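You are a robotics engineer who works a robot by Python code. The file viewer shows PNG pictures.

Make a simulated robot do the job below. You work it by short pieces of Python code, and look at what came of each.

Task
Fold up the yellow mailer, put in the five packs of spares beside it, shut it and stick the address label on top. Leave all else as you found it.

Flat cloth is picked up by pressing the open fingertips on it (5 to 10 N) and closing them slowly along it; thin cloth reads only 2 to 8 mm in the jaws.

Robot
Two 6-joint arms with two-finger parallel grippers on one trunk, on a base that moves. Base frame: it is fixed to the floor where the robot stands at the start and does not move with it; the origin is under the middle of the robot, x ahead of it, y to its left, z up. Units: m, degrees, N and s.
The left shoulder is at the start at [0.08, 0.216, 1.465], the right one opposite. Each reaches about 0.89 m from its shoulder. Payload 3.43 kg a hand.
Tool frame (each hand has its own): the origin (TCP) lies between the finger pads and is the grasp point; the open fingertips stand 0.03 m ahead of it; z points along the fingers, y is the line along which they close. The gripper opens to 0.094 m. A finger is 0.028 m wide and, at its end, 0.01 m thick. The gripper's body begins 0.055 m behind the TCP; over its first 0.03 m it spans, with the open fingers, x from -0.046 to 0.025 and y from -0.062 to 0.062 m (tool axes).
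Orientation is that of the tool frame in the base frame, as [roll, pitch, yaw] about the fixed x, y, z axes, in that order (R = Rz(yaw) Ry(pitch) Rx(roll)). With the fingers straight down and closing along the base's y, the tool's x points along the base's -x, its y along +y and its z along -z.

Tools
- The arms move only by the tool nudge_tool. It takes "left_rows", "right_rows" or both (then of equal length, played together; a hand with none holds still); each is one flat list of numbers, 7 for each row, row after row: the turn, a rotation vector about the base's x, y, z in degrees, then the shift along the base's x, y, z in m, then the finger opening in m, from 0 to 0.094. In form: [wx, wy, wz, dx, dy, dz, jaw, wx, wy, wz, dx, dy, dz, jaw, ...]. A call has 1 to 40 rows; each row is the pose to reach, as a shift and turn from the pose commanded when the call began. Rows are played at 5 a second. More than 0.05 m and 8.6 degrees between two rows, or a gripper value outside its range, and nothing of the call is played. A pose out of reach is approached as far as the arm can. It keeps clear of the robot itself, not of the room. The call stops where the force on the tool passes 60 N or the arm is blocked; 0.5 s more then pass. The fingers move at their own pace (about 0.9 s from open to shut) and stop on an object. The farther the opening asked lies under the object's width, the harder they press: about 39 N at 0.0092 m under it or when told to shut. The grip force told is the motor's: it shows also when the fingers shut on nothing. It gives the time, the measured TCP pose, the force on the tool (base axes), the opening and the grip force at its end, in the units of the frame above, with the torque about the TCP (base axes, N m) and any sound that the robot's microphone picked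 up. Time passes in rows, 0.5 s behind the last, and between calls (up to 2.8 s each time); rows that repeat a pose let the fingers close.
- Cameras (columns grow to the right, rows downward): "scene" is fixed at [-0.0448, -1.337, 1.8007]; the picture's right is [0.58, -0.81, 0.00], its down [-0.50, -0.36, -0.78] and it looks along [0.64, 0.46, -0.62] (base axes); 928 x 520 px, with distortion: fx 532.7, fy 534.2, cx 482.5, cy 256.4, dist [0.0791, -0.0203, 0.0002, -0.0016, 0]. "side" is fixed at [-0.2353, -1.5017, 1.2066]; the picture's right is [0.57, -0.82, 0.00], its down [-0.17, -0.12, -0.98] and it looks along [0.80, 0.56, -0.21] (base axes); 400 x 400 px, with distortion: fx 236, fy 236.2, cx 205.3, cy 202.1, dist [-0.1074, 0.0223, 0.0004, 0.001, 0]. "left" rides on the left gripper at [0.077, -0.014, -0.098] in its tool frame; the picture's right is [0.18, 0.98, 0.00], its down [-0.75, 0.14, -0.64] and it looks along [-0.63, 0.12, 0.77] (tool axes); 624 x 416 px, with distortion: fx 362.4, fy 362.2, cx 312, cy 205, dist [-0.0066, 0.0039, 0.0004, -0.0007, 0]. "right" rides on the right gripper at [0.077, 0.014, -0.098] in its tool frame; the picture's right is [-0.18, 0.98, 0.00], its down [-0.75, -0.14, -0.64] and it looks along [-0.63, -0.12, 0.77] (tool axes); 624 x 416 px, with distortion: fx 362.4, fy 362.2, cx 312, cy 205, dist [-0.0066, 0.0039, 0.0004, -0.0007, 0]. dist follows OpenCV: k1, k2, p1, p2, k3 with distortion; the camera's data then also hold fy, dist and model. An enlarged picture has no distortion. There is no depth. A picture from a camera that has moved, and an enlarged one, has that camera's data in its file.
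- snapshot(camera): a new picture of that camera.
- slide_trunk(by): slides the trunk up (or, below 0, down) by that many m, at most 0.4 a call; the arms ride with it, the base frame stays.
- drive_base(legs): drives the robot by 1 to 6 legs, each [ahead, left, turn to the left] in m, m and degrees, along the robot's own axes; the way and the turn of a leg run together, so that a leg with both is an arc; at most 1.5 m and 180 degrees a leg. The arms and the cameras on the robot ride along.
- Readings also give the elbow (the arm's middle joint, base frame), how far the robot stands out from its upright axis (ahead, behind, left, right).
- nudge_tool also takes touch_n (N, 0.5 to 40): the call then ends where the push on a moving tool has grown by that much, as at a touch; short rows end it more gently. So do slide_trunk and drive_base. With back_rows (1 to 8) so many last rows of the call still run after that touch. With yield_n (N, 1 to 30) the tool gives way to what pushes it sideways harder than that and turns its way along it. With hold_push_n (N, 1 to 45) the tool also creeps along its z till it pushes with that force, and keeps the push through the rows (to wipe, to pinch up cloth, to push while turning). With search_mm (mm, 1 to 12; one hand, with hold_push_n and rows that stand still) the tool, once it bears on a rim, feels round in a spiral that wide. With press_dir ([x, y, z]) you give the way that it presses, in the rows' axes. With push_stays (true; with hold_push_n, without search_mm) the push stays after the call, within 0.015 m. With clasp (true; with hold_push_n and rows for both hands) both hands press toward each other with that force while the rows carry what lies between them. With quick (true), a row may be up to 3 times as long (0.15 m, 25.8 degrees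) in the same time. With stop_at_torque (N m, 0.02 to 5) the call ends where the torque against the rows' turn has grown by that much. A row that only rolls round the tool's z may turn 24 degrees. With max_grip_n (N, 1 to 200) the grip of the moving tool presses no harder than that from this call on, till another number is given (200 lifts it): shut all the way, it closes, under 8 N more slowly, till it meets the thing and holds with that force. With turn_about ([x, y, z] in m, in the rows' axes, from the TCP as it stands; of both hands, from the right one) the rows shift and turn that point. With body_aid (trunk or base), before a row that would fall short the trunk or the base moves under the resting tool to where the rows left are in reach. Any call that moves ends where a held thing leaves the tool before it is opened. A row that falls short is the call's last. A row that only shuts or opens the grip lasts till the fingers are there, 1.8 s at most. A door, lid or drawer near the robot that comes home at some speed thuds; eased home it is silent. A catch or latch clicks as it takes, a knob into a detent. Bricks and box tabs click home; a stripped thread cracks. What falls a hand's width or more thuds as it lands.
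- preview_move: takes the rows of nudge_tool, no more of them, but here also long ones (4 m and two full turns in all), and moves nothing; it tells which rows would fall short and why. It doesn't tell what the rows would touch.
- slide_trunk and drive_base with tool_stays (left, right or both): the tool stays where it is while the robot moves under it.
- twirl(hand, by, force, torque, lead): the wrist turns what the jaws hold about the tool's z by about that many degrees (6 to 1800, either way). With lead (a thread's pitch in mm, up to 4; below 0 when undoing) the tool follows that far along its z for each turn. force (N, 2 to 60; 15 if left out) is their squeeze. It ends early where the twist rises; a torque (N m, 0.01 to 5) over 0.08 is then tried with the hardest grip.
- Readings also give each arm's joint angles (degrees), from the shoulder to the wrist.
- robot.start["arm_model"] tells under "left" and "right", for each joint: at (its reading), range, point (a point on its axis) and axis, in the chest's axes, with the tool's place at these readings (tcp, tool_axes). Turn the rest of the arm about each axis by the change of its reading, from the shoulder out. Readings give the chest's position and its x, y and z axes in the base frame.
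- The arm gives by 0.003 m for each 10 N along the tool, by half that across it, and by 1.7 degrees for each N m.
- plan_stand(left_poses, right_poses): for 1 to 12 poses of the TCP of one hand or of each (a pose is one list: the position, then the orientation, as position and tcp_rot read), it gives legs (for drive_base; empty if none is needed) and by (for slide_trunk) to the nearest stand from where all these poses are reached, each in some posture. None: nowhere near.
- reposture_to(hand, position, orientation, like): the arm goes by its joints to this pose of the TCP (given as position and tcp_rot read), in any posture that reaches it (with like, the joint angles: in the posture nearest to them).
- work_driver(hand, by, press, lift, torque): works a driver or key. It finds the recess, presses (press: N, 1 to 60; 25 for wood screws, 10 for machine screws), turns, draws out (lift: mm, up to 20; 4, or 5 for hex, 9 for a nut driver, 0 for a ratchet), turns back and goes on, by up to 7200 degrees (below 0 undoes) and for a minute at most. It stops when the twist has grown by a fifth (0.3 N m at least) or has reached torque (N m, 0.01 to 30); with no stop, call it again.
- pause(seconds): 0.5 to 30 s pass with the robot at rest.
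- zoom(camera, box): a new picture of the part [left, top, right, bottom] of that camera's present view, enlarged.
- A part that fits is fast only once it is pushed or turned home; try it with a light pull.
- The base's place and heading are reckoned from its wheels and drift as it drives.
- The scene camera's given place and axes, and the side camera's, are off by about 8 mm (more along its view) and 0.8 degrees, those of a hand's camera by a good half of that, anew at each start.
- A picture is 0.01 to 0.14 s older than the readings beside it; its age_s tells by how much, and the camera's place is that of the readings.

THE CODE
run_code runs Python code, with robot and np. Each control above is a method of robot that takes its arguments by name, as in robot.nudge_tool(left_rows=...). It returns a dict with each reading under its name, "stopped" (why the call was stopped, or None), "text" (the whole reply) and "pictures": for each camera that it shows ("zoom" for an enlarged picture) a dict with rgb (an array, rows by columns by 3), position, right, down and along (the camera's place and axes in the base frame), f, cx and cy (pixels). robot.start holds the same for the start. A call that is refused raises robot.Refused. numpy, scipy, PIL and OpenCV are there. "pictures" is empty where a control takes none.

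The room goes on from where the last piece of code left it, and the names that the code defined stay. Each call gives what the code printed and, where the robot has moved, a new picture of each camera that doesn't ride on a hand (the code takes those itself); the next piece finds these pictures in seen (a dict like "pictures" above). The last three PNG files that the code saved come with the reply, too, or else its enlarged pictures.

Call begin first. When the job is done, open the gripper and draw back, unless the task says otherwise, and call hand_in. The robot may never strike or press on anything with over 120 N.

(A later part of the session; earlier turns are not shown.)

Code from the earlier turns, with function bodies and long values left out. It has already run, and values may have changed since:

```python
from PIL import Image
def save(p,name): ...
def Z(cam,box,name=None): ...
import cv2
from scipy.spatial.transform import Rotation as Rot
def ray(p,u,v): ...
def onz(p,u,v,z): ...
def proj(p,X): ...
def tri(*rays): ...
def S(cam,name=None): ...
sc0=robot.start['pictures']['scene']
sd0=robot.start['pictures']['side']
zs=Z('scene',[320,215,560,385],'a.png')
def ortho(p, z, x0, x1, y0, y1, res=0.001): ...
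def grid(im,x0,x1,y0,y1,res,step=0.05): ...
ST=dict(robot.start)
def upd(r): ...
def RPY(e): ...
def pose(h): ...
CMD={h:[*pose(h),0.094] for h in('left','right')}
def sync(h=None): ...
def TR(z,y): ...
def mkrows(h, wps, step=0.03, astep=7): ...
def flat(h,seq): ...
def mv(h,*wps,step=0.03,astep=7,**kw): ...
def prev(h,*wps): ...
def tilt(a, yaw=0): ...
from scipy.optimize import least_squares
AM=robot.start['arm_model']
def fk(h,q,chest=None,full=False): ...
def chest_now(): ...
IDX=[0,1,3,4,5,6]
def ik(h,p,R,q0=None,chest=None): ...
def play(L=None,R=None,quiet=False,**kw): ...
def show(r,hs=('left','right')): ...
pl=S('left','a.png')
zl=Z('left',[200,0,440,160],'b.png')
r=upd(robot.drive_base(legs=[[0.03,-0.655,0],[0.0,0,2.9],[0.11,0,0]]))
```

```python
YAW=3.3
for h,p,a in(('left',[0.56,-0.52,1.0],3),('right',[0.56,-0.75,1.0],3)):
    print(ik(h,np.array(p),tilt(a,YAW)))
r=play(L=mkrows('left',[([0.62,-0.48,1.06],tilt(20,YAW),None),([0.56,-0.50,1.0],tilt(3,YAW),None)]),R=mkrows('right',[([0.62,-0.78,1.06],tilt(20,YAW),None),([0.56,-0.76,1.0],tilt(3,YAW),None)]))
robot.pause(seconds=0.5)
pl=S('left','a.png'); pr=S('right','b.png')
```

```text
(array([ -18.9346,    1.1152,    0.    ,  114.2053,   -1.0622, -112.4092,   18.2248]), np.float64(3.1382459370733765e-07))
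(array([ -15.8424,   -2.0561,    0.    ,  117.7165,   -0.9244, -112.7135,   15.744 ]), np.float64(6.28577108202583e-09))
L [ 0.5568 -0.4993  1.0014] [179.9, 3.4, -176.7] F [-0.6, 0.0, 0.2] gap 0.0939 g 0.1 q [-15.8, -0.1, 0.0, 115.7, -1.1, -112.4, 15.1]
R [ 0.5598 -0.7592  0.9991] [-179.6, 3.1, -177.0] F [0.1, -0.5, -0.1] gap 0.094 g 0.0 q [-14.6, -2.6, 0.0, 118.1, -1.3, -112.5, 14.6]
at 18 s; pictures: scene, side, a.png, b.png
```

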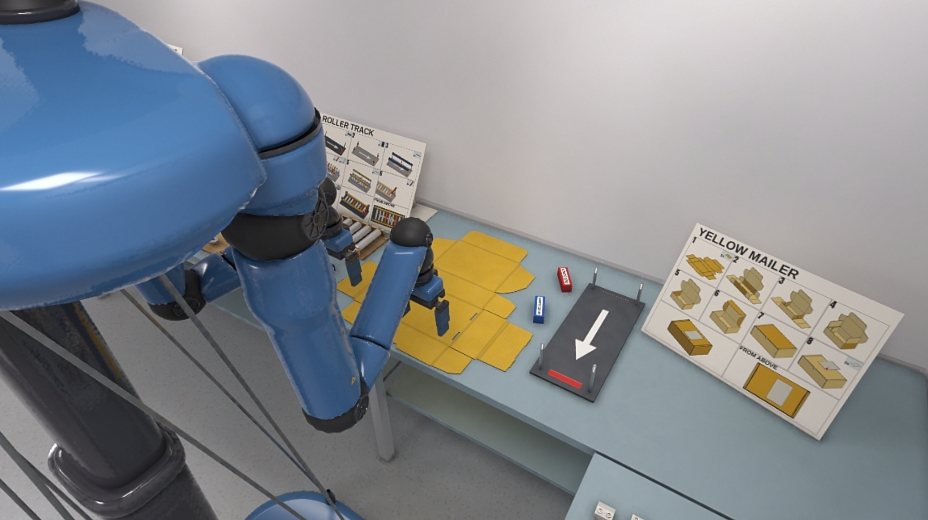

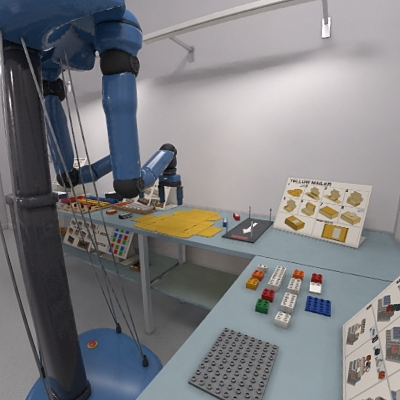

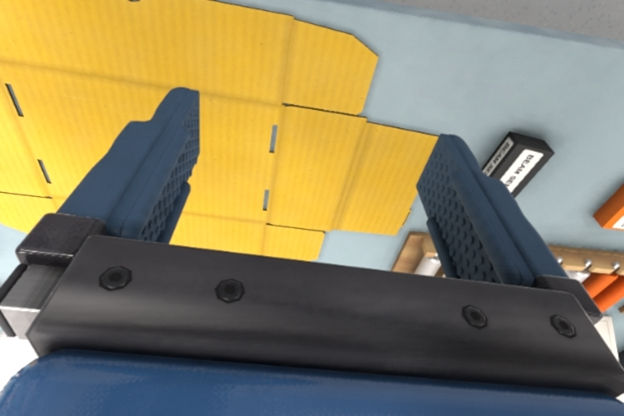

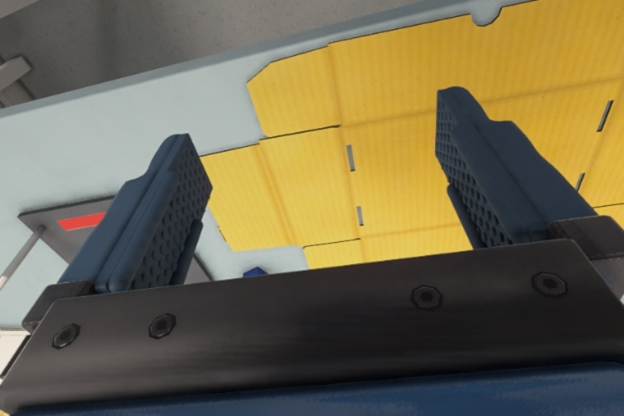

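```python
b=(0.5,0.9,-0.98,-0.25)
Image.fromarray(grid(ortho(pl,0.811,*b,0.0008),*b,0.0008)).save('a.png')
Image.fromarray(grid(ortho(pr,0.811,*b,0.0008),*b,0.0008)).save('b.png')
for a,c in [((8,85),(612,101)),((21,116),(599,131))]: pass
print(tri(ray(pl,14,100),ray(pr,350,158)), tri(ray(pl,44,171),ray(pr,360,216)), tri(ray(pl,273,138),ray(pr,606,116)))
```

```text
(array([ 0.6849, -0.7389,  0.8045]), [np.float64(0.0017466785527156903), np.float64(0.00174667855271566)]) (array([ 0.7639, -0.7327,  0.8058]), [np.float64(0.0021900689871232597), np.float64(0.0021900689871230017)]) (array([ 0.6671, -0.5125,  0.8072]), [np.float64(0.0025306299496029305), np.float64(0.002530629949602744)])
at 18 s; pictures: a.png, b.png
```

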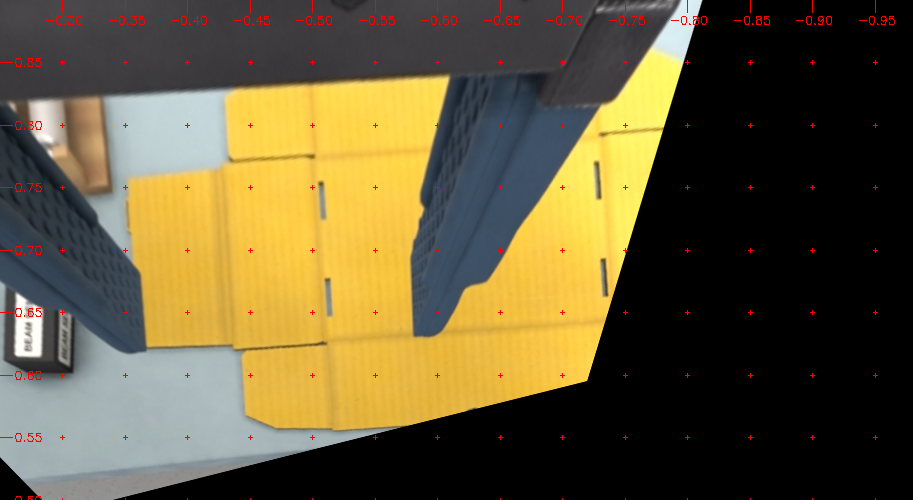

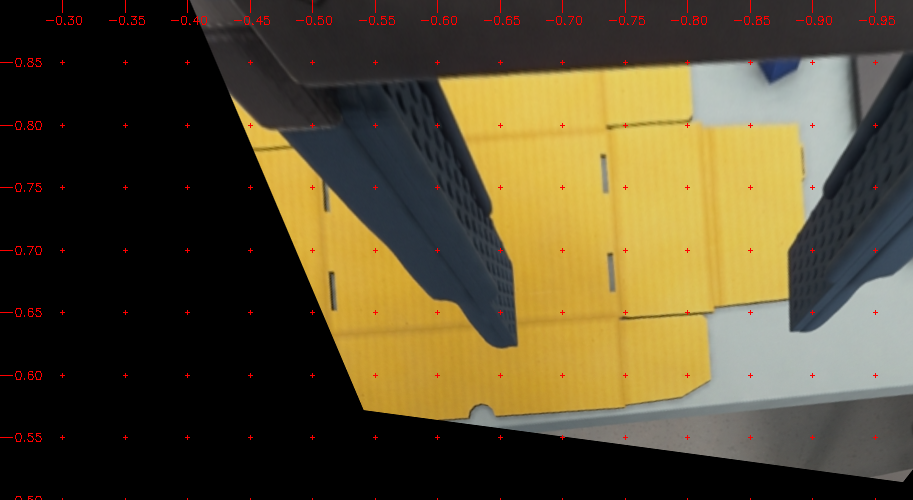

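```python
D=tilt(0,YAW)
r=play(L=mkrows('left',[([0.575,-0.385,0.93],D,0.0),([0.575,-0.385,0.86],D,0.0),(None,None,0,2)]),R=mkrows('right',[([0.615,-0.865,0.93],D,0.0),([0.615,-0.865,0.86],D,0.0),(None,None,0,2)]))
pl=S('left','a.png'); pr=S('right','b.png')
r=mv('left',([0.575,-0.385,0.82],None,None),step=0.002,touch_n=2)
r=mv('right',([0.615,-0.865,0.82],None,None),step=0.002,touch_n=2)
show(upd(robot.pause(seconds=0.5)))
```

```text
L [ 0.5731 -0.3853  0.8594] [179.9, 0.0, -176.7] F [0.1, -0.4, 0.2] gap 0.0 g 29.8 q [3.4, 1.2, 0.0, 88.5, -0.1, -89.6, -3.8]
R [ 0.6158 -0.8664  0.8603] [-179.7, 0.2, -176.7] F [-0.9, 0.1, -0.1] gap 0.0 g 27.1 q [4.5, 3.0, 0.0, 86.7, -0.2, -89.5, -4.0]
L [ 0.5728 -0.3853  0.8292] [179.9, -0.1, -176.7] F [-0.4, 0.2, 0.5] gap 0.0 g 30.0 q [3.4, 2.0, 0.0, 82.3, -0.1, -84.2, -3.7]
STOPPED: stopped in row 17 (left hand): the force on the tool changed by as much as was asked; the commanded pose now lies on the row's line, as far along as the tool got
  > stopped in row 17 (left hand): the force on the tool changed by as much as was asked; the commanded pose now lies on the row's line, as far along as the tool got
R [ 0.6153 -0.8658  0.8308] [-179.8, 0.2, -176.7] F [-0.8, 0.1, -0.3] gap 0.0 g 27.1 q [4.4, 3.8, 0.0, 80.2, -0.2, -83.8, -4.0]
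STOPPED: stopped in row 17 (right hand): the force on the tool changed by as much as was asked; the commanded pose now lies on the row's line, as far along as the tool got
  > stopped in row 17 (right hand): the force on the tool changed by as much as was asked; the commanded pose now lies on the row's line, as far along as the tool got
L [ 0.5728 -0.3852  0.8292] [179.9, 0.0, -176.7] F [0.3, -0.3, 0.8] gap 0.0 g 29.8 q [3.4, 2.0, 0.0, 82.2, -0.1, -84.2, -3.7]
R [ 0.6153 -0.8658  0.8308] [-179.8, 0.2, -176.7] F [0.0, 0.6, 0.9] gap 0.0 g 27.1 q [4.4, 3.8, 0.0, 80.2, -0.2, -83.8, -4.0]
at 29 s; pictures: scene, side, a.png, b.png
```

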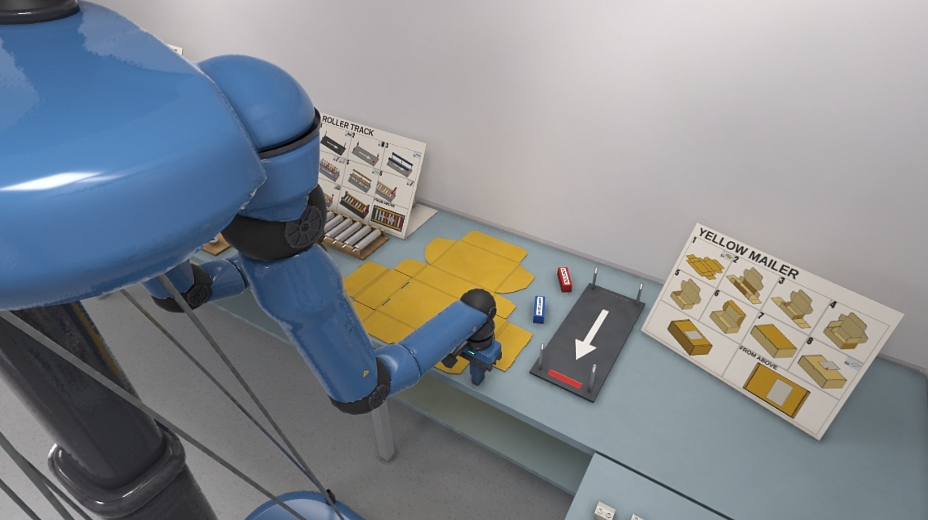

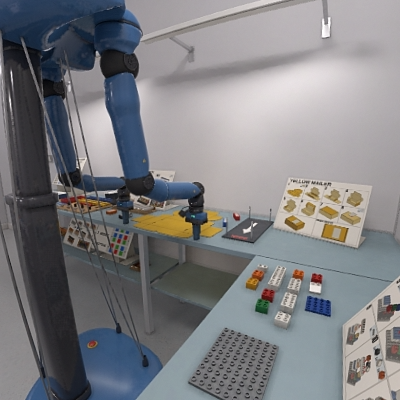

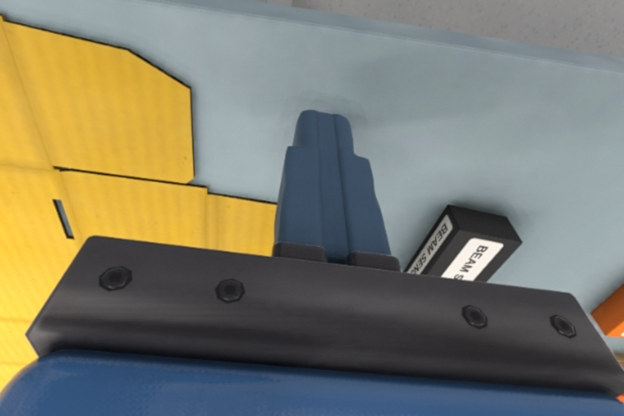

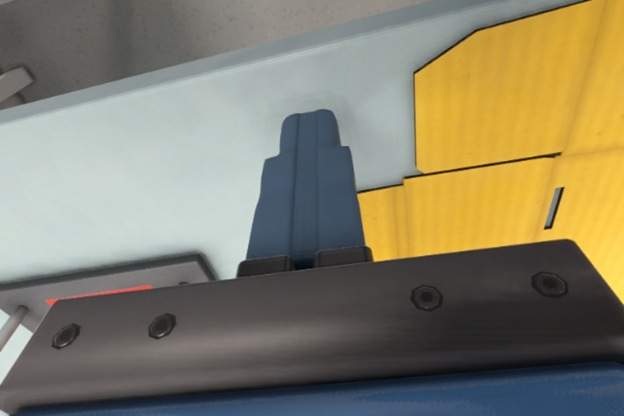

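```python
ZT=0.800
def SV(h,name=None):
    r=robot.snapshot(camera=h); p=r['pictures'][h]; 
    if h+'_position' in r: upd(r)
    p['tool']=pose(h); p['hand']=h
    if name: save(p,name)
    return p
play(L=mkrows('left',[([0.575,-0.385,0.90],None,None)]),R=mkrows('right',[([0.615,-0.865,0.90],None,None)]),quiet=True)
views=[]
VL=[([0.58,-0.42,0.93],0,0),([0.66,-0.45,0.95],0,-25),([0.74,-0.50,0.98],5,-10),([0.62,-0.55,0.93],0,20),([0.62,-0.42,1.0],5,-50),([0.80,-0.52,0.98],15,0)]
VR=[([0.60,-0.82,0.93],0,0),([0.66,-0.80,0.95],0,25),([0.74,-0.77,0.98],5,10),([0.62,-0.80,0.95],0,-15),([0.62,-0.82,1.0],5,50),([0.80,-0.76,0.98],15,0)]
for a,c in zip(VL,VR):
    e1=ik('left',np.array(a[0]),tilt(a[1],YAW+a[2]))[1]; e2=ik('right',np.array(c[0]),tilt(c[1],YAW+c[2]))[1]
    print(e1,e2)
    if max(e1,e2)>1e-3: continue
    r=play(L=mkrows('left',[(a[0],tilt(a[1],YAW+a[2]),None),(None,None,None,2)]),R=mkrows('right',[(c[0],tilt(c[1],YAW+c[2]),None),(None,None,None,2)]),quiet=True)
    if r['bad']: break
    upd(robot.pause(seconds=0.5))
    views+= [SV('left'),SV('right')]
print(len(views))
def sheet(ps,name,cols=3,s=0.5):
    ims=[cv2.resize(p['rgb'] if isinstance(p,dict) else p,None,fx=s,fy=s,interpolation=cv2.INTER_AREA) for p in ps]
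    H=max(i.shape[0] for i in ims);W=max(i.shape[1] for i in ims)
    rows=(len(ims)+cols-1)//cols; o=np.zeros((rows*H,cols*W,3),np.uint8)
    for k,i in enumerate(ims): o[k//cols*H:k//cols*H+i.shape[0],k%cols*W:k%cols*W+i.shape[1]]=i
    Image.fromarray(o).save(name)
sheet(views,'a.png',4,0.5)
```

```text
1.84792031572744e-08 1.2739685638295601e-08
3.01336945391422e-08 9.73623470782293e-10
5.438155629298279e-14 2.8015976097445618e-08
8.72554450636943e-09 1.218740641901272e-11
1.46906347081752e-10 6.574420037169441e-08
5.791656060658428e-13 3.2248731313779475e-14
12
at 44 s; pictures: scene, side, a.png
```

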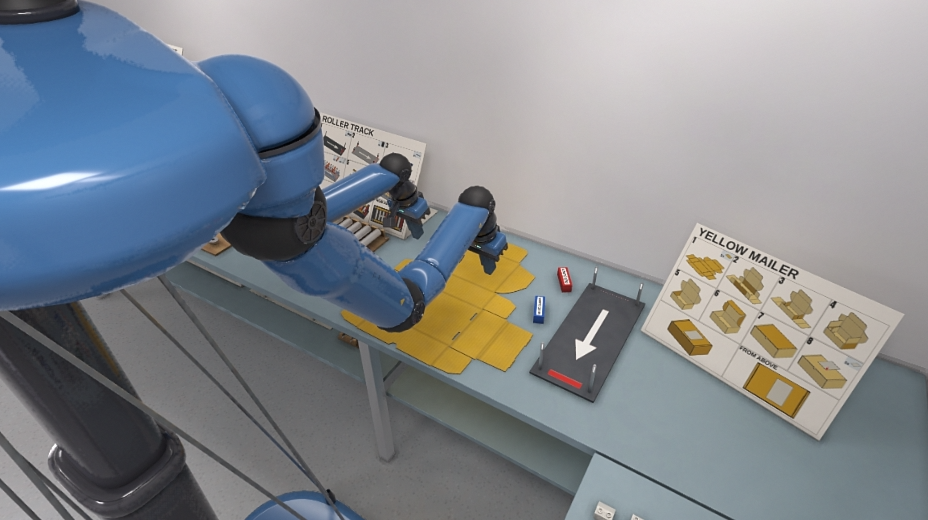

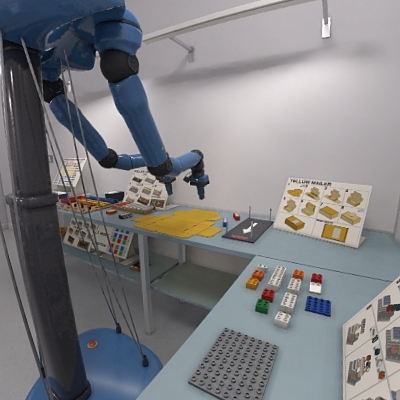

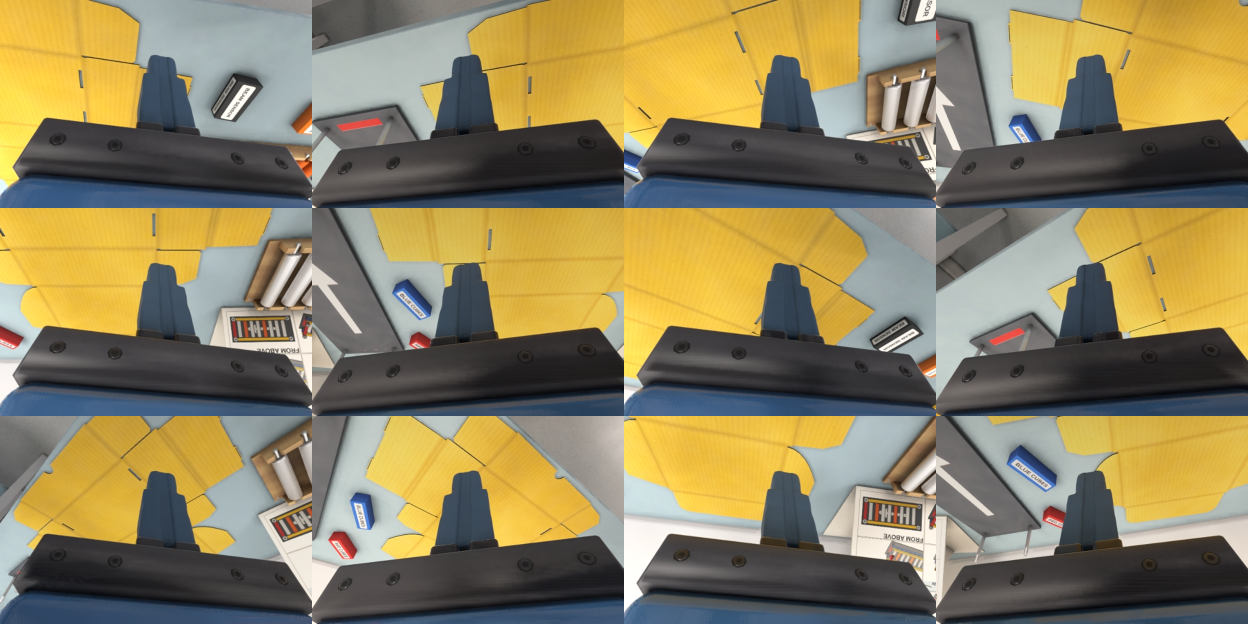

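```python
from scipy.spatial import cKDTree
def yel(rgb):
    f=rgb.astype(float); return np.minimum(f[...,0],f[...,1]*1.25)-f[...,2]
def outline(p,hand=None):
    y=yel(p['rgb']); y=cv2.resize(y,None,fx=3,fy=3,interpolation=cv2.INTER_LINEAR)
    hi=np.percentile(y[y>60],50)
    m=(y>hi*0.45).astype(np.uint8)
    n,lab,st,_=cv2.connectedComponentsWithStats(m)
    m=np.isin(lab,[i for i in range(1,n) if st[i,4]>9000]).astype(np.uint8)
    cs,_=cv2.findContours(m,cv2.RETR_LIST,cv2.CHAIN_APPROX_NONE)
    P=np.vstack([c[:,0] for c in cs if len(c)>60]).astype(float); P=(P+0.5)/3-0.5
    H,W=p['rgb'].shape[:2]
    ok=(P[:,0]>3)&(P[:,0]<W-4)&(P[:,1]>3)&(P[:,1]<H-4)
    if hand: ok&=GM[hand][P[:,1].round().astype(int).clip(0,H-1),P[:,0].round().astype(int).clip(0,W-1)]==0
    return P[ok]
GM={}
for h,poly in(('left',[(0,300),(20,300),(85,230),(268,235),(283,140),(296,104),(352,108),(376,155),(400,252),(580,285),(624,330),(624,416),(0,416)]),('right',[(0,330),(48,294),(232,258),(258,155),(276,110),(338,102),(358,145),(378,243),(578,232),(624,290),(624,416),(0,416)])):
    m=np.zeros((416,624),np.uint8); cv2.fillPoly(m,[np.array(poly)],1); GM[h]=cv2.dilate(m,np.ones((7,7)))
def normed(p,P):
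    if p.get('dist') is not None:
        K=np.array([[p['f'],0,p['cx']],[0,p.get('fy',p['f']),p['cy']],[0,0,1.]])
        n=cv2.undistortPoints(P[:,None].astype(float),K,np.array(p['dist'],float))[:,0]
    else: n=(P-[p['cx'],p['cy']])/p['f']
    return np.c_[n,np.ones(len(n))]
def camR(p): return np.array([p['right'],p['down'],p['along']],float).T
def corr(p,x,kind):
    q=dict(p); R=camR(p)
    if kind=='hand':
        T=p['tool'][1].as_matrix(); R2=T@Rot.from_rotvec(x[3:]).as_matrix()@T.T@R; o=p['position']+T@x[:3]
    else:
        R2=Rot.from_rotvec(x[3:]).as_matrix()@R; o=p['position']+x[:3]
    q['position']=o; q['right'],q['down'],q['along']=R2.T
    return q
def ground(q,N,z):
    d=N@camR(q).T; o=q['position']; return o+d*((z-o[2])/d[:,2])[:,None]
ZB=0.803
Ns=normed(zs,outline(zs)); NV=[normed(v,outline(v,v['hand']))[::6] for v in views]
x=np.zeros(18)
def tangents(G):
    t=cKDTree(G); _,nn=t.query(G,k=15); C=G[nn]-G[nn].mean(1,keepdims=True)
    w,V=np.linalg.eigh(np.einsum('nki,nkj->nij',C,C)); return t,V[:,:,0]
for it,thr in enumerate([0.02,0.015,0.01,0.008,0.005,0.004,0.003,0.003]):
    G=ground(corr(zs,x[12:],'fix'),Ns,ZB)[:,:2]; t,nrm=tangents(G); M=[]
    for v,N in zip(views,NV):
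        g=ground(corr(v,x[:6] if v['hand']=='left' else x[6:12],'hand'),N,ZB)[:,:2]
        d,i=t.query(g); ok=d<thr; M.append((N[ok],i[ok]))
    def res(x):
        G=ground(corr(zs,x[12:],'fix'),Ns,ZB)[:,:2]; o=[]
        for v,(N,i) in zip(views,M):
            g=ground(corr(v,x[:6] if v['hand']=='left' else x[6:12],'hand'),N,ZB)[:,:2]
            o.append(((g-G[i])*nrm[i]).sum(1)/0.001/4)
        pri=np.r_[x[:3]/0.004,x[3:6]/0.008,x[6:9]/0.004,x[9:12]/0.008,x[12:15]/0.015,x[15:]/0.015]
        return np.concatenate(o+[pri])
    s=least_squares(res,x,loss='soft_l1',f_scale=0.5,x_scale=0.005); x=s.x
    print(it,len(s.fun),np.std(s.fun[:-18])*4)
print(x.reshape(3,6))
CAL={'left':x[:6],'right':x[6:12],'scene':x[12:]}
zsc=corr(zs,CAL['scene'],'fix')
b=(0.5,1.1,-1.0,-0.25); im=ortho(zsc,ZB,*b,0.0008)
for v,N in zip(views,NV):
    g=ground(corr(v,CAL[v['hand']],'hand'),N,ZB)
    for P in g:
        r_,c_=int(round((b[1]-P[0])/0.0008)),int(round((b[3]-P[1])/0.0008))
        if 0<=r_<im.shape[0] and 0<=c_<im.shape[1]: im[r_,c_]=(255,0,0) if v['hand']=='left' else (0,0,255)
Image.fromarray(grid(im,*b,0.0008)).save('a.png')
```

```text
0 3213 3.2449165535874154
1 3189 0.8611081830864276
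2 3187 0.622307381673822
3 3187 0.6136643833545689
4 3187 0.6139477258408808
5 3187 0.613604604596367
6 3184 0.6081324377322425
7 3180 0.6002175897579795
[[-0.0029 -0.0037 -0.0038 -0.0089 -0.0009 -0.0079]
 [-0.0036 -0.0003 -0.0008  0.0048  0.0017 -0.0054]
 [ 0.0217 -0.0075  0.0022 -0.008  -0.0017  0.0141]]
at 44 s; pictures: a.png
```

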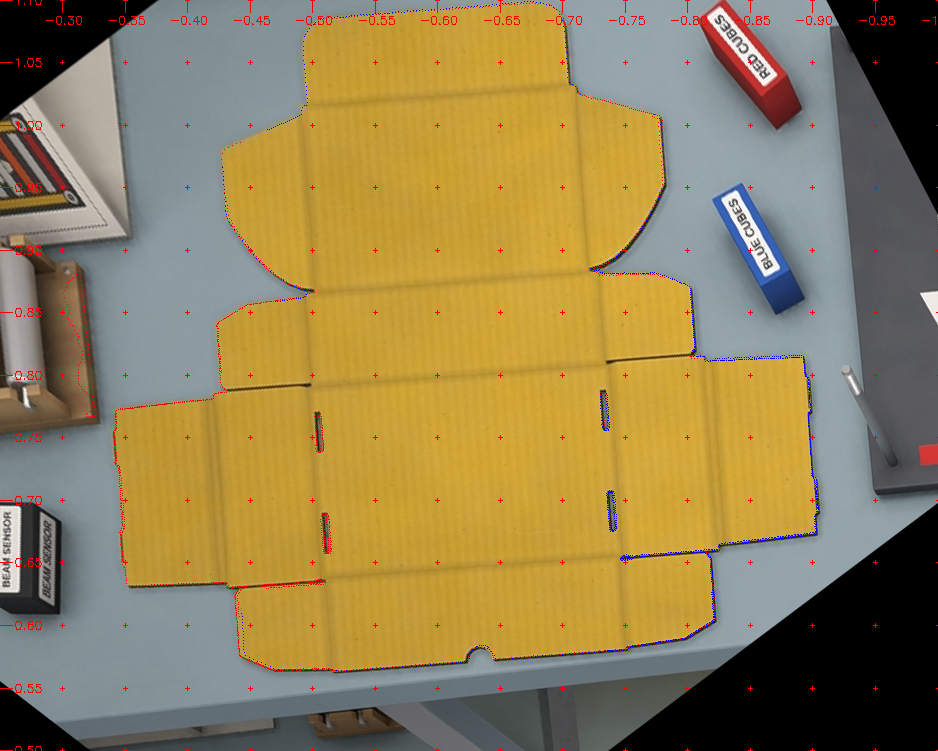

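```python
BOX=dict(o=np.array([0.7232,-0.6225,ZT]),yaw=4.3)
def BR(): return Rot.from_euler('z',BOX['yaw'],degrees=True)
def W(*a):
    a=np.array(a[0] if len(a)==1 else a,float); return BOX['o']+BR().apply(a)
def Bx(P): return BR().inv().apply(np.array(P,float)-BOX['o'])
def inbox(p):
    q=dict(p); q['position']=Bx(p['position'])
    for k in('right','down','along'): q[k]=BR().inv().apply(np.array(p[k],float))
    return q
def C(p,cam=None):
    cam=cam or p.get('hand') or p.get('cam')
    if cam in('left','right'): return corr(p,CAL[cam],'hand')
    return corr(p,CAL[cam],'fix') if cam in CAL else p
b=(-0.17,0.12,-0.30,0.0)
Image.fromarray(grid(ortho(inbox(zsc),0.003,*b,0.0003),*b,0.0003,0.02)).save('a.png')
b=(0.05,0.39,-0.30,0.0)
Image.fromarray(grid(ortho(inbox(zsc),0.003,*b,0.0003),*b,0.0003,0.02)).save('b.png')
b=(-0.17,0.12,0.0,0.30)
Image.fromarray(grid(ortho(inbox(zsc),0.003,*b,0.0003),*b,0.0003,0.02)).save('c.png')
```

```text
at 44 s; pictures: a.png, b.png, c.png
```

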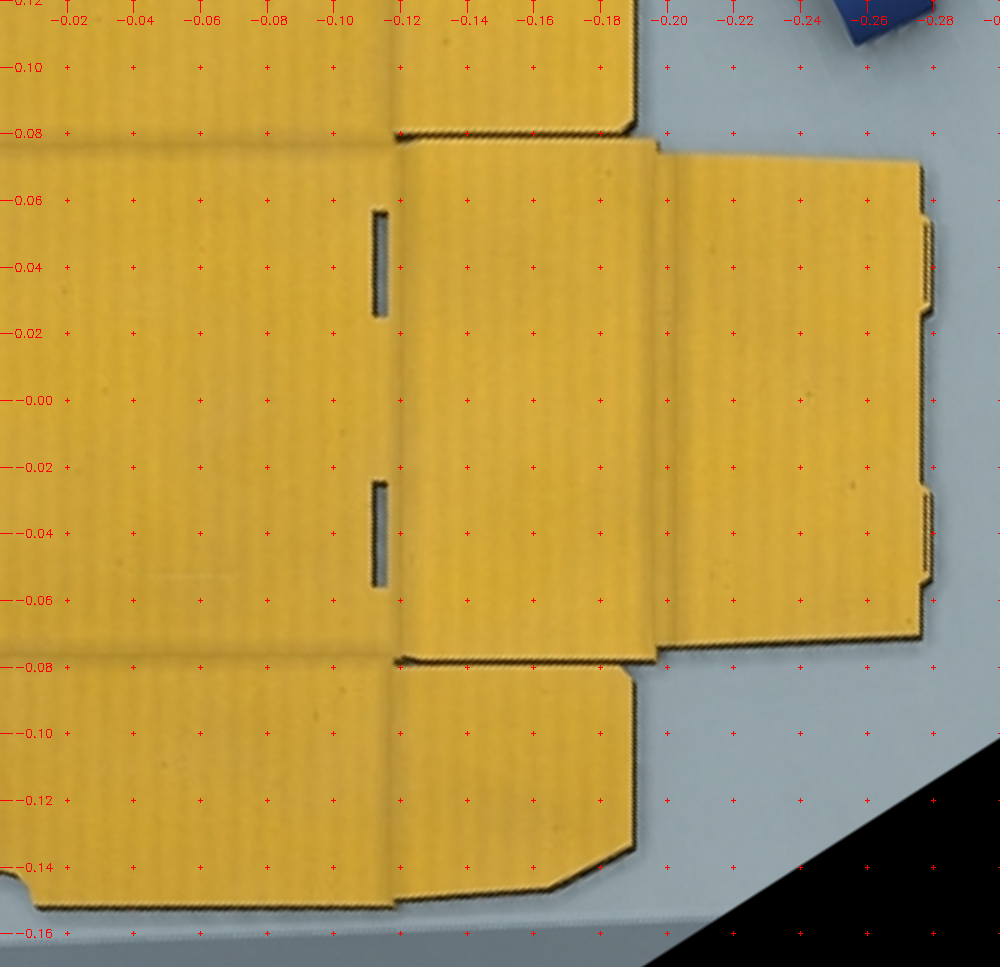

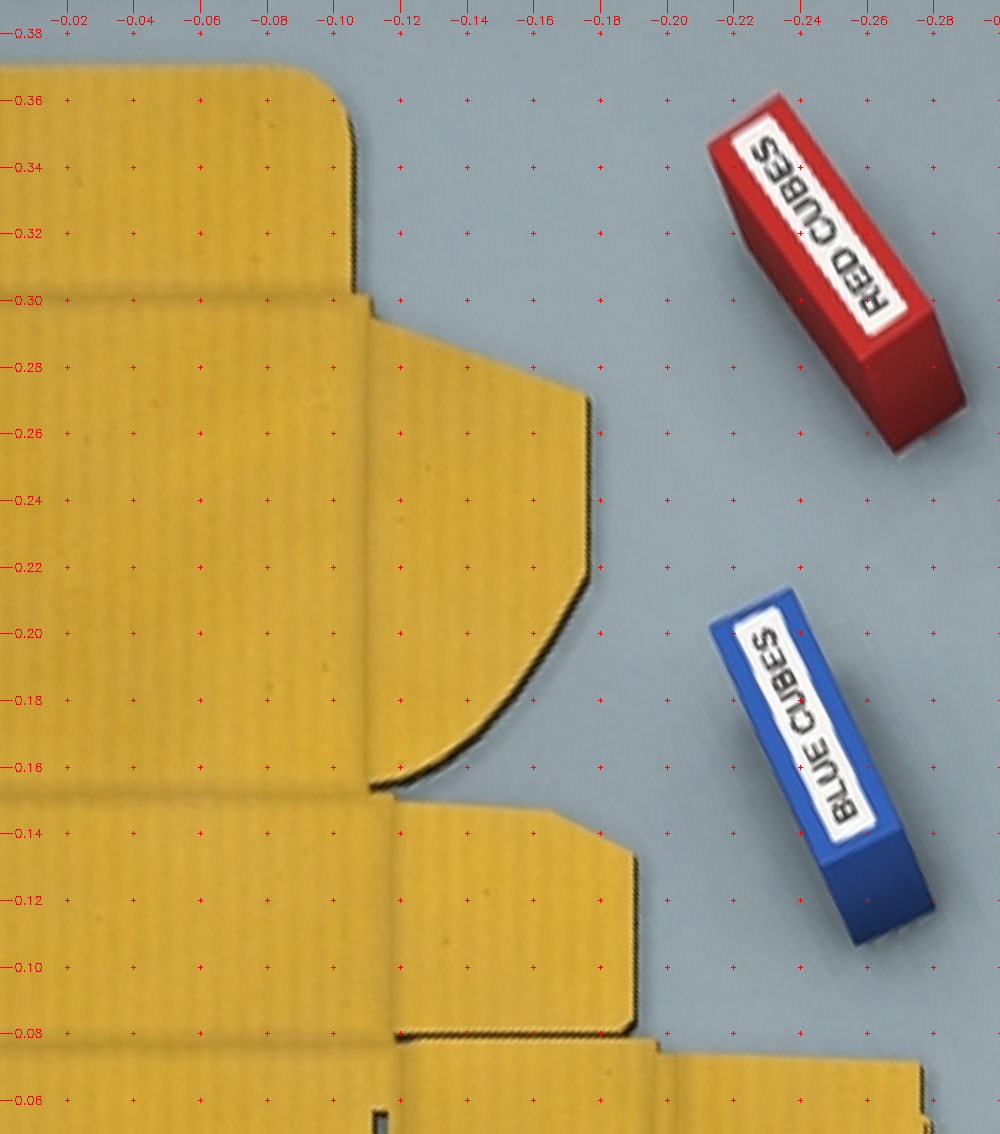

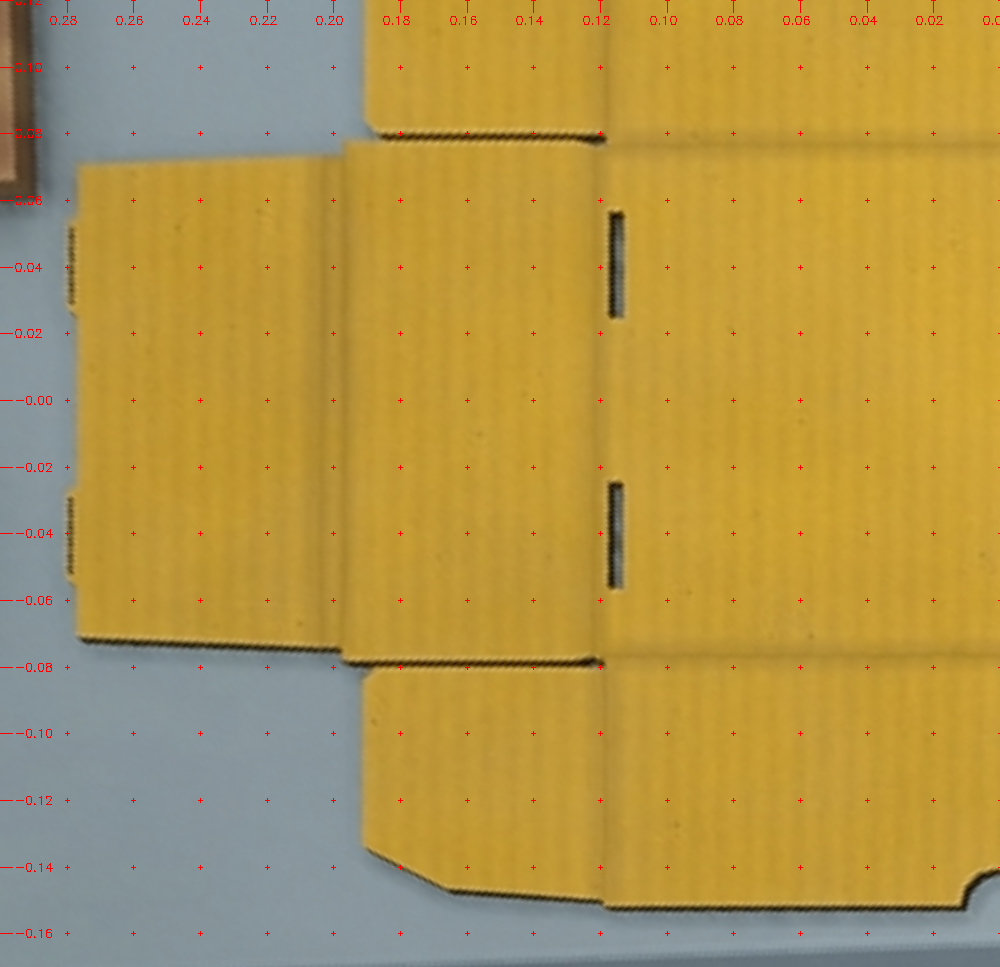

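```python
uv=proj(corr(sc0,CAL['scene'],'fix'),pose('right')[0])[0]; print(uv)
z=Z('scene',[uv[0]-70,uv[1]-50,uv[0]+70,uv[1]+25],'a.png')
z=Z('right',[250,85,370,165],'b.png')
uv=proj(sd0,pose('right')[0])[0]; print(uv)
z=Z('side',[uv[0]-45,uv[1]-50,uv[0]+25,uv[1]+20],'c.png')
print(Bx([0.1504,-0.649,0]), ST['chest position'])
```

```text
[488.5794 263.3805]
[203.053  194.7808]
[-0.5732  0.0165 -0.8   ] [0.1473, -0.6491, 1.4643]
at 44 s; pictures: a.png, b.png, c.png
```

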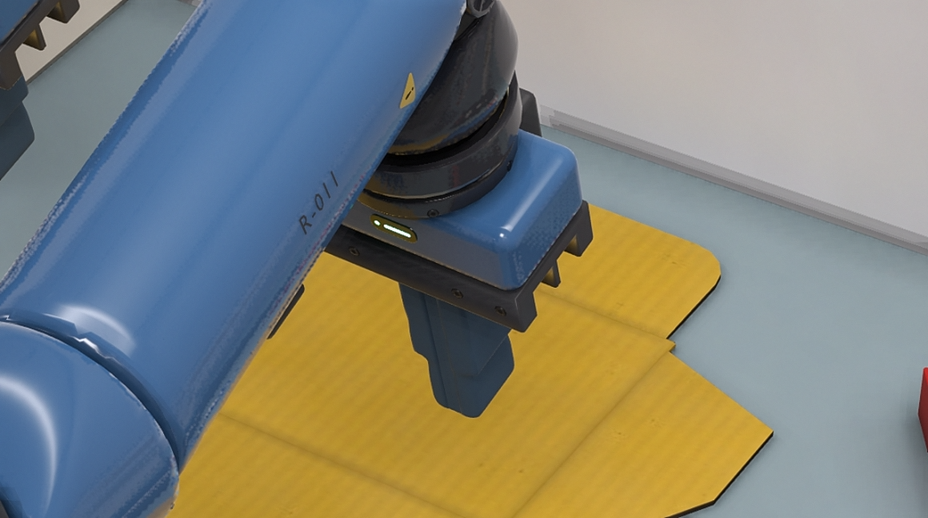

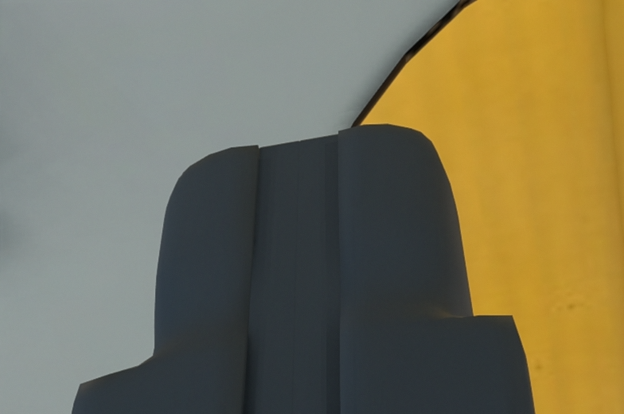

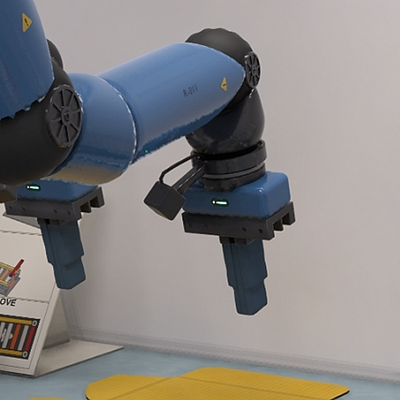

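```python
ANG=dict(F=0,B=0,Ld=0,T=0,eFL=0,eFR=0,eBL=0,eBR=0,dL=0,dR=0,sL=0,sR=0,iL=0,iR=0)
def hinge(p,ax,a):
    R=Rot.from_rotvec(np.array(ax,float)*np.radians(a)).as_matrix(); T=np.eye(4); T[:3,:3]=R; T[:3,3]=np.array(p)-R@np.array(p); return T
def panels(A=None):
    a=dict(ANG); a.update(A or {}); h=0.0015; P={}
    def add(n,T,pts):
        X=np.c_[np.array(pts,float),np.full(len(pts),h),np.ones(len(pts))]; P[n]=(X@T.T)[:,:3]
    I=np.eye(4); add('base',I,[(-.076,-.121),(.076,-.121),(.076,.121),(-.076,.121)])
    TF=hinge([-.076,0,h],[0,1,0],a['F']); add('F',TF,[(-.076,-.118),(-.1515,-.118),(-.1515,.118),(-.076,.118)])
    TB=hinge([.076,0,h],[0,-1,0],a['B']); add('B',TB,[(.076,-.118),(.152,-.118),(.152,.118),(.076,.118)])
    TL=TB@hinge([.152,0,h],[0,-1,0],a['Ld']); add('Ld',TL,[(.152,-.110),(.301,-.110),(.301,.110),(.152,.110)])
    TT=TL@hinge([.301,0,h],[0,-1,0],a['T']); add('T',TT,[(.301,-.106),(.350,-.106),(.365,-.1),(.371,-.085),(.371,.085),(.365,.1),(.35,.106),(.301,.106)])
    for s,n in((1,'L'),(-1,'R')):
        add('eF'+n,TF@hinge([0,s*.118,h],[s,0,0],a['eF'+n]),[(-.0795,s*.118),(-.0795,s*.187),(-.084,s*.190),(-.134,s*.190),(-.146,s*.165),(-.1495,s*.118)])
        add('eB'+n,TB@hinge([0,s*.118,h],[s,0,0],a['eB'+n]),[(.0805,s*.118),(.0805,s*.187),(.084,s*.190),(.134,s*.190),(.146,s*.165),(.1495,s*.118)])
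        add('d'+n,TL@hinge([0,s*.110,h],[s,0,0],a['d'+n]),[(.155,s*.11),(.158,s*.124),(.170,s*.143),(.19,s*.160),(.217,s*.176),(.272,s*.176),(.295,s*.11)])
        TS=hinge([0,s*.121,h],[s,0,0],a['s'+n]); add('s'+n,TS,[(-.078,s*.121),(-.078,s*.197),(.078,s*.197),(.078,s*.121)])
        TI=TS@hinge([0,s*.197,h],[s,0,0],a['i'+n]/2)@hinge([0,s*.203,h],[s,0,0],a['i'+n]/2); add('i'+n,TI,[(-.074,s*.203),(-.071,s*.276),(.071,s*.276),(.074,s*.203)])
    return P
def overlay(p,A=None,name=None,cam=None,s=1,only=None):
    q=C(p,cam); im=cv2.resize(p['rgb'],None,fx=s,fy=s,interpolation=cv2.INTER_CUBIC)
    for n,X in panels(A).items():
        if only and n not in only: continue
        X=W(X); X=np.vstack([np.linspace(X[i],X[(i+1)%len(X)],12) for i in range(len(X))])
        dep=(X-q['position'])@q['along']; uv=(proj(q,X)+0.5)*s-0.5
        ok=(dep>0.02)&(np.linalg.norm(X-q['position'],axis=1)<dep*1.7)
        for i in range(len(X)-1):
            if ok[i] and ok[i+1]: cv2.line(im,tuple((uv[i]*8).round().astype(int)),tuple((uv[i+1]*8).round().astype(int)),(255,0,0),1,cv2.LINE_AA,3)
    if name: Image.fromarray(im).save(name)
    return im
def BT(z,y): return BR()*TR(z,y)
def BTilt(a,yaw=0): return tilt(a,BOX['yaw']+yaw)
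def tip(p,R,off=(0,0,0.03)): return W(p)-R.apply(np.array(off,float))
def tipnow(h,off=(0,0,0.03)):
    p,R=pose(h); return Bx(p+R.apply(np.array(off,float)))
def Fb(h): return BR().inv().apply(np.array(ST[h+'_wrist_force'],float))
def chk(h,wps,chest=None,verbose=True):
    q=np.array(ST[h+'_joint angles'],float); worst=0
    for k,(p,R,j) in enumerate(mkrows(h,wps,0.04,12)):
        q,e=ik(h,p,R,q,chest)
        if e>1e-3:
            if verbose: print(h,'row',k,'fails',Bx(p),e,q)
            return False
    if verbose: print(h,'ok',q.round())
    return True
D=BTilt(0)
wl=[(tip([0.035,0.05,0.10],D),D,0.094),(tip([0.035,0.05,0.015],D),D,0.094)]
wr=[(tip([-0.10,-0.14,0.12],BTilt(5)),BTilt(5),0),(tip([-0.175,-0.06,0.08],D),D,0),(tip([-0.171,-0.06,0.012],D),D,0)]
if chk('left',wl) and chk('right',wr):
    play(L=mkrows('left',wl),R=mkrows('right',wr))
    r=mv('left',(tip([0.035,0.05,-0.005],D),D,None),step=0.002,touch_n=3)
    print(tipnow('left'),tipnow('right'))
pr=SV('right'); overlay(pr,name='a.png',s=1.5); pl=SV('left'); overlay(pl,name='b.png',s=1.5)
```

```text
left row 5 fails [0.035 0.05  0.045] 0.009218137131458947 [-18.1896  47.2908   0.      12.4778   0.0098 -58.1311  18.9155]
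at 44 s; pictures: a.png, b.png
```

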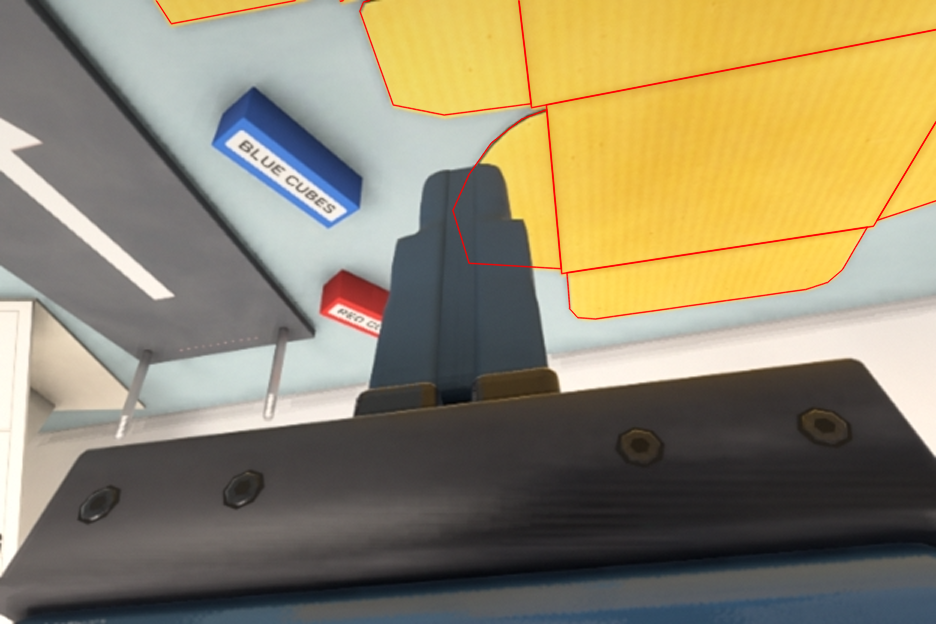

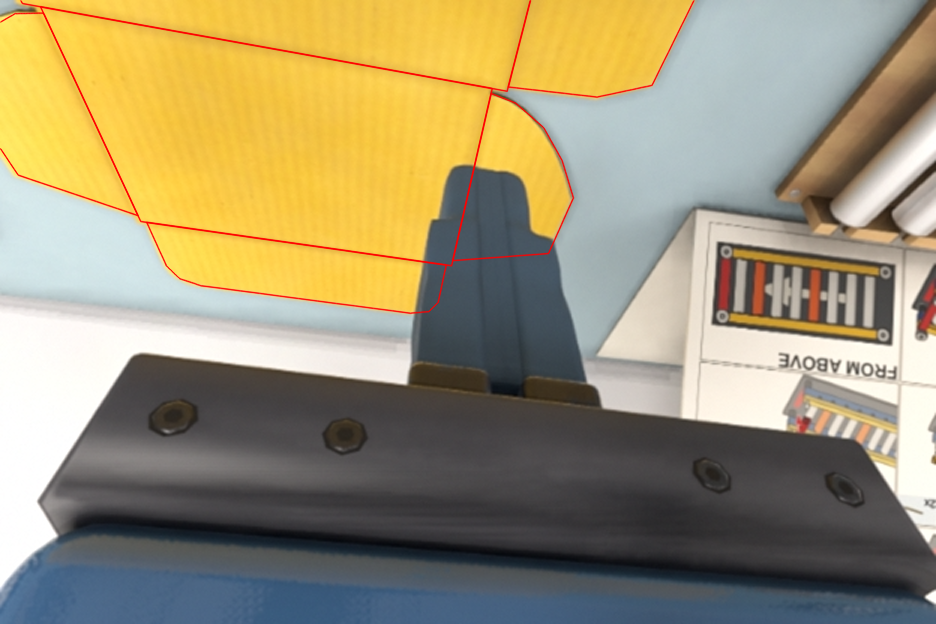

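```python
cp,cR=chest_now()
for dz in(-0.04,-0.08,-0.12,-0.18):
    print('trunk',dz)
    for z in(0,0.06,0.12,0.2):
        s=''
        for u in(-0.17,-0.1,-0.05,0,0.05,0.1,0.15,0.2,0.25):
            best='  - '
            for a in(0,10,20,30,45,60):
                R=BTilt(a); q,e=ik('right',tip([u,-0.08,z],R),R,[0,20,0,80,0,-90,0],(cp+[0,0,dz],cR))
                if e<1e-3 and q[3]>20 and q[5]>-113: best='%3d '%a;break
            s+=best
        print(z,s)
```

```text
trunk -0.04
0   0   0   0   0  10  20  45   -   - 
0.06   0   0   0   0   0  10  20  45   - 
0.12  10   0   0   0   0   0  10  30  60 
0.2  20  20  20  10   0   0  10  20  30 
trunk -0.08
0   0   0   0   0   0  10  30   -   - 
0.06   0   0   0   0   0   0  20  30   - 
0.12  10  10  10   0   0   0  10  20  45 
0.2  30  30  20  20  10   0   0  20  30 
trunk -0.12
0   0   0   0   0   0  10  20  45   - 
0.06  10  10   0   0   0   0  10  30  45 
0.12  20  20  20  10   0   0  10  20  30 
0.2  45  30  30  30  20  10   0  10  30 
trunk -0.18
0  10  10   0   0   0   0  10  30  45 
0.06  20  20  20  10   0   0  10  20  30 
0.12  30  30  30  20  20   0   0  10  30 
0.2   -  45  45  45  30  20   0  10  30
at 44 s; pictures: none, as the robot has not moved
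```

```python
def trunk(by,**kw):
    r=upd(robot.slide_trunk(by=by,**kw)); sync(); 
    if r['stopped']: show(r)
    print('chest',r['chest position']); return r
trunk(-0.07)
wl=[(tip([0.035,0.05,0.08],D),D,0.094),(tip([0.035,0.05,0.015],D),D,0.094)]
wr=[(tip([-0.10,-0.14,0.09],BTilt(8)),BTilt(8),0),(tip([-0.175,-0.06,0.05],D),D,0),(tip([-0.171,-0.06,0.012],D),D,0)]
if chk('left',wl) and chk('right',wr):
    play(L=mkrows('left',wl),R=mkrows('right',wr))
    r=mv('left',(tip([0.035,0.05,-0.005],D),D,None),step=0.002,touch_n=3)
    print(tipnow('left'),tipnow('right'))
pr=SV('right'); overlay(pr,name='a.png',s=1.5); pl=SV('left'); overlay(pl,name='b.png',s=1.5)
```

```text
chest [0.1479, -0.6495, 1.3939]
left ok [-18.  37.   0.  46.   0. -83.  19.]
right ok [-24.   0.   0.  99.  -0. -99.  23.]
L [ 0.7536 -0.5677  0.8443] [179.8, 0.1, -175.8] F [0.6, -0.1, 0.5] gap 0.0937 g 0.0 q [-18.0, 36.4, 0.0, 46.7, -0.1, -83.0, 18.7]
R [ 0.5566 -0.6951  0.8441] [-179.8, 0.0, -175.9] F [-0.6, -0.3, 0.7] gap 0.0 g 27.1 q [-24.3, 0.0, 0.0, 99.6, -0.2, -99.7, 23.7]
L [ 0.7531 -0.5695  0.8333] [179.9, 0.1, -175.8] F [0.4, -0.5, 0.9] gap 0.0937 g 0.1 q [-18.2, 37.4, 0.0, 42.7, 0.0, -80.0, 18.8]
STOPPED: stopped in row 8 (left hand): the force on the tool changed by as much as was asked; the commanded pose now lies on the row's line, as far along as the tool got
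  > stopped in row 8 (left hand): the force on the tool changed by as much as was asked; the commanded pose now lies on the row's line, as far along as the tool got
[0.0338 0.0507 0.0033] [-0.1715 -0.0598  0.014 ]
at 51 s; pictures: scene, side, a.png, b.png
```

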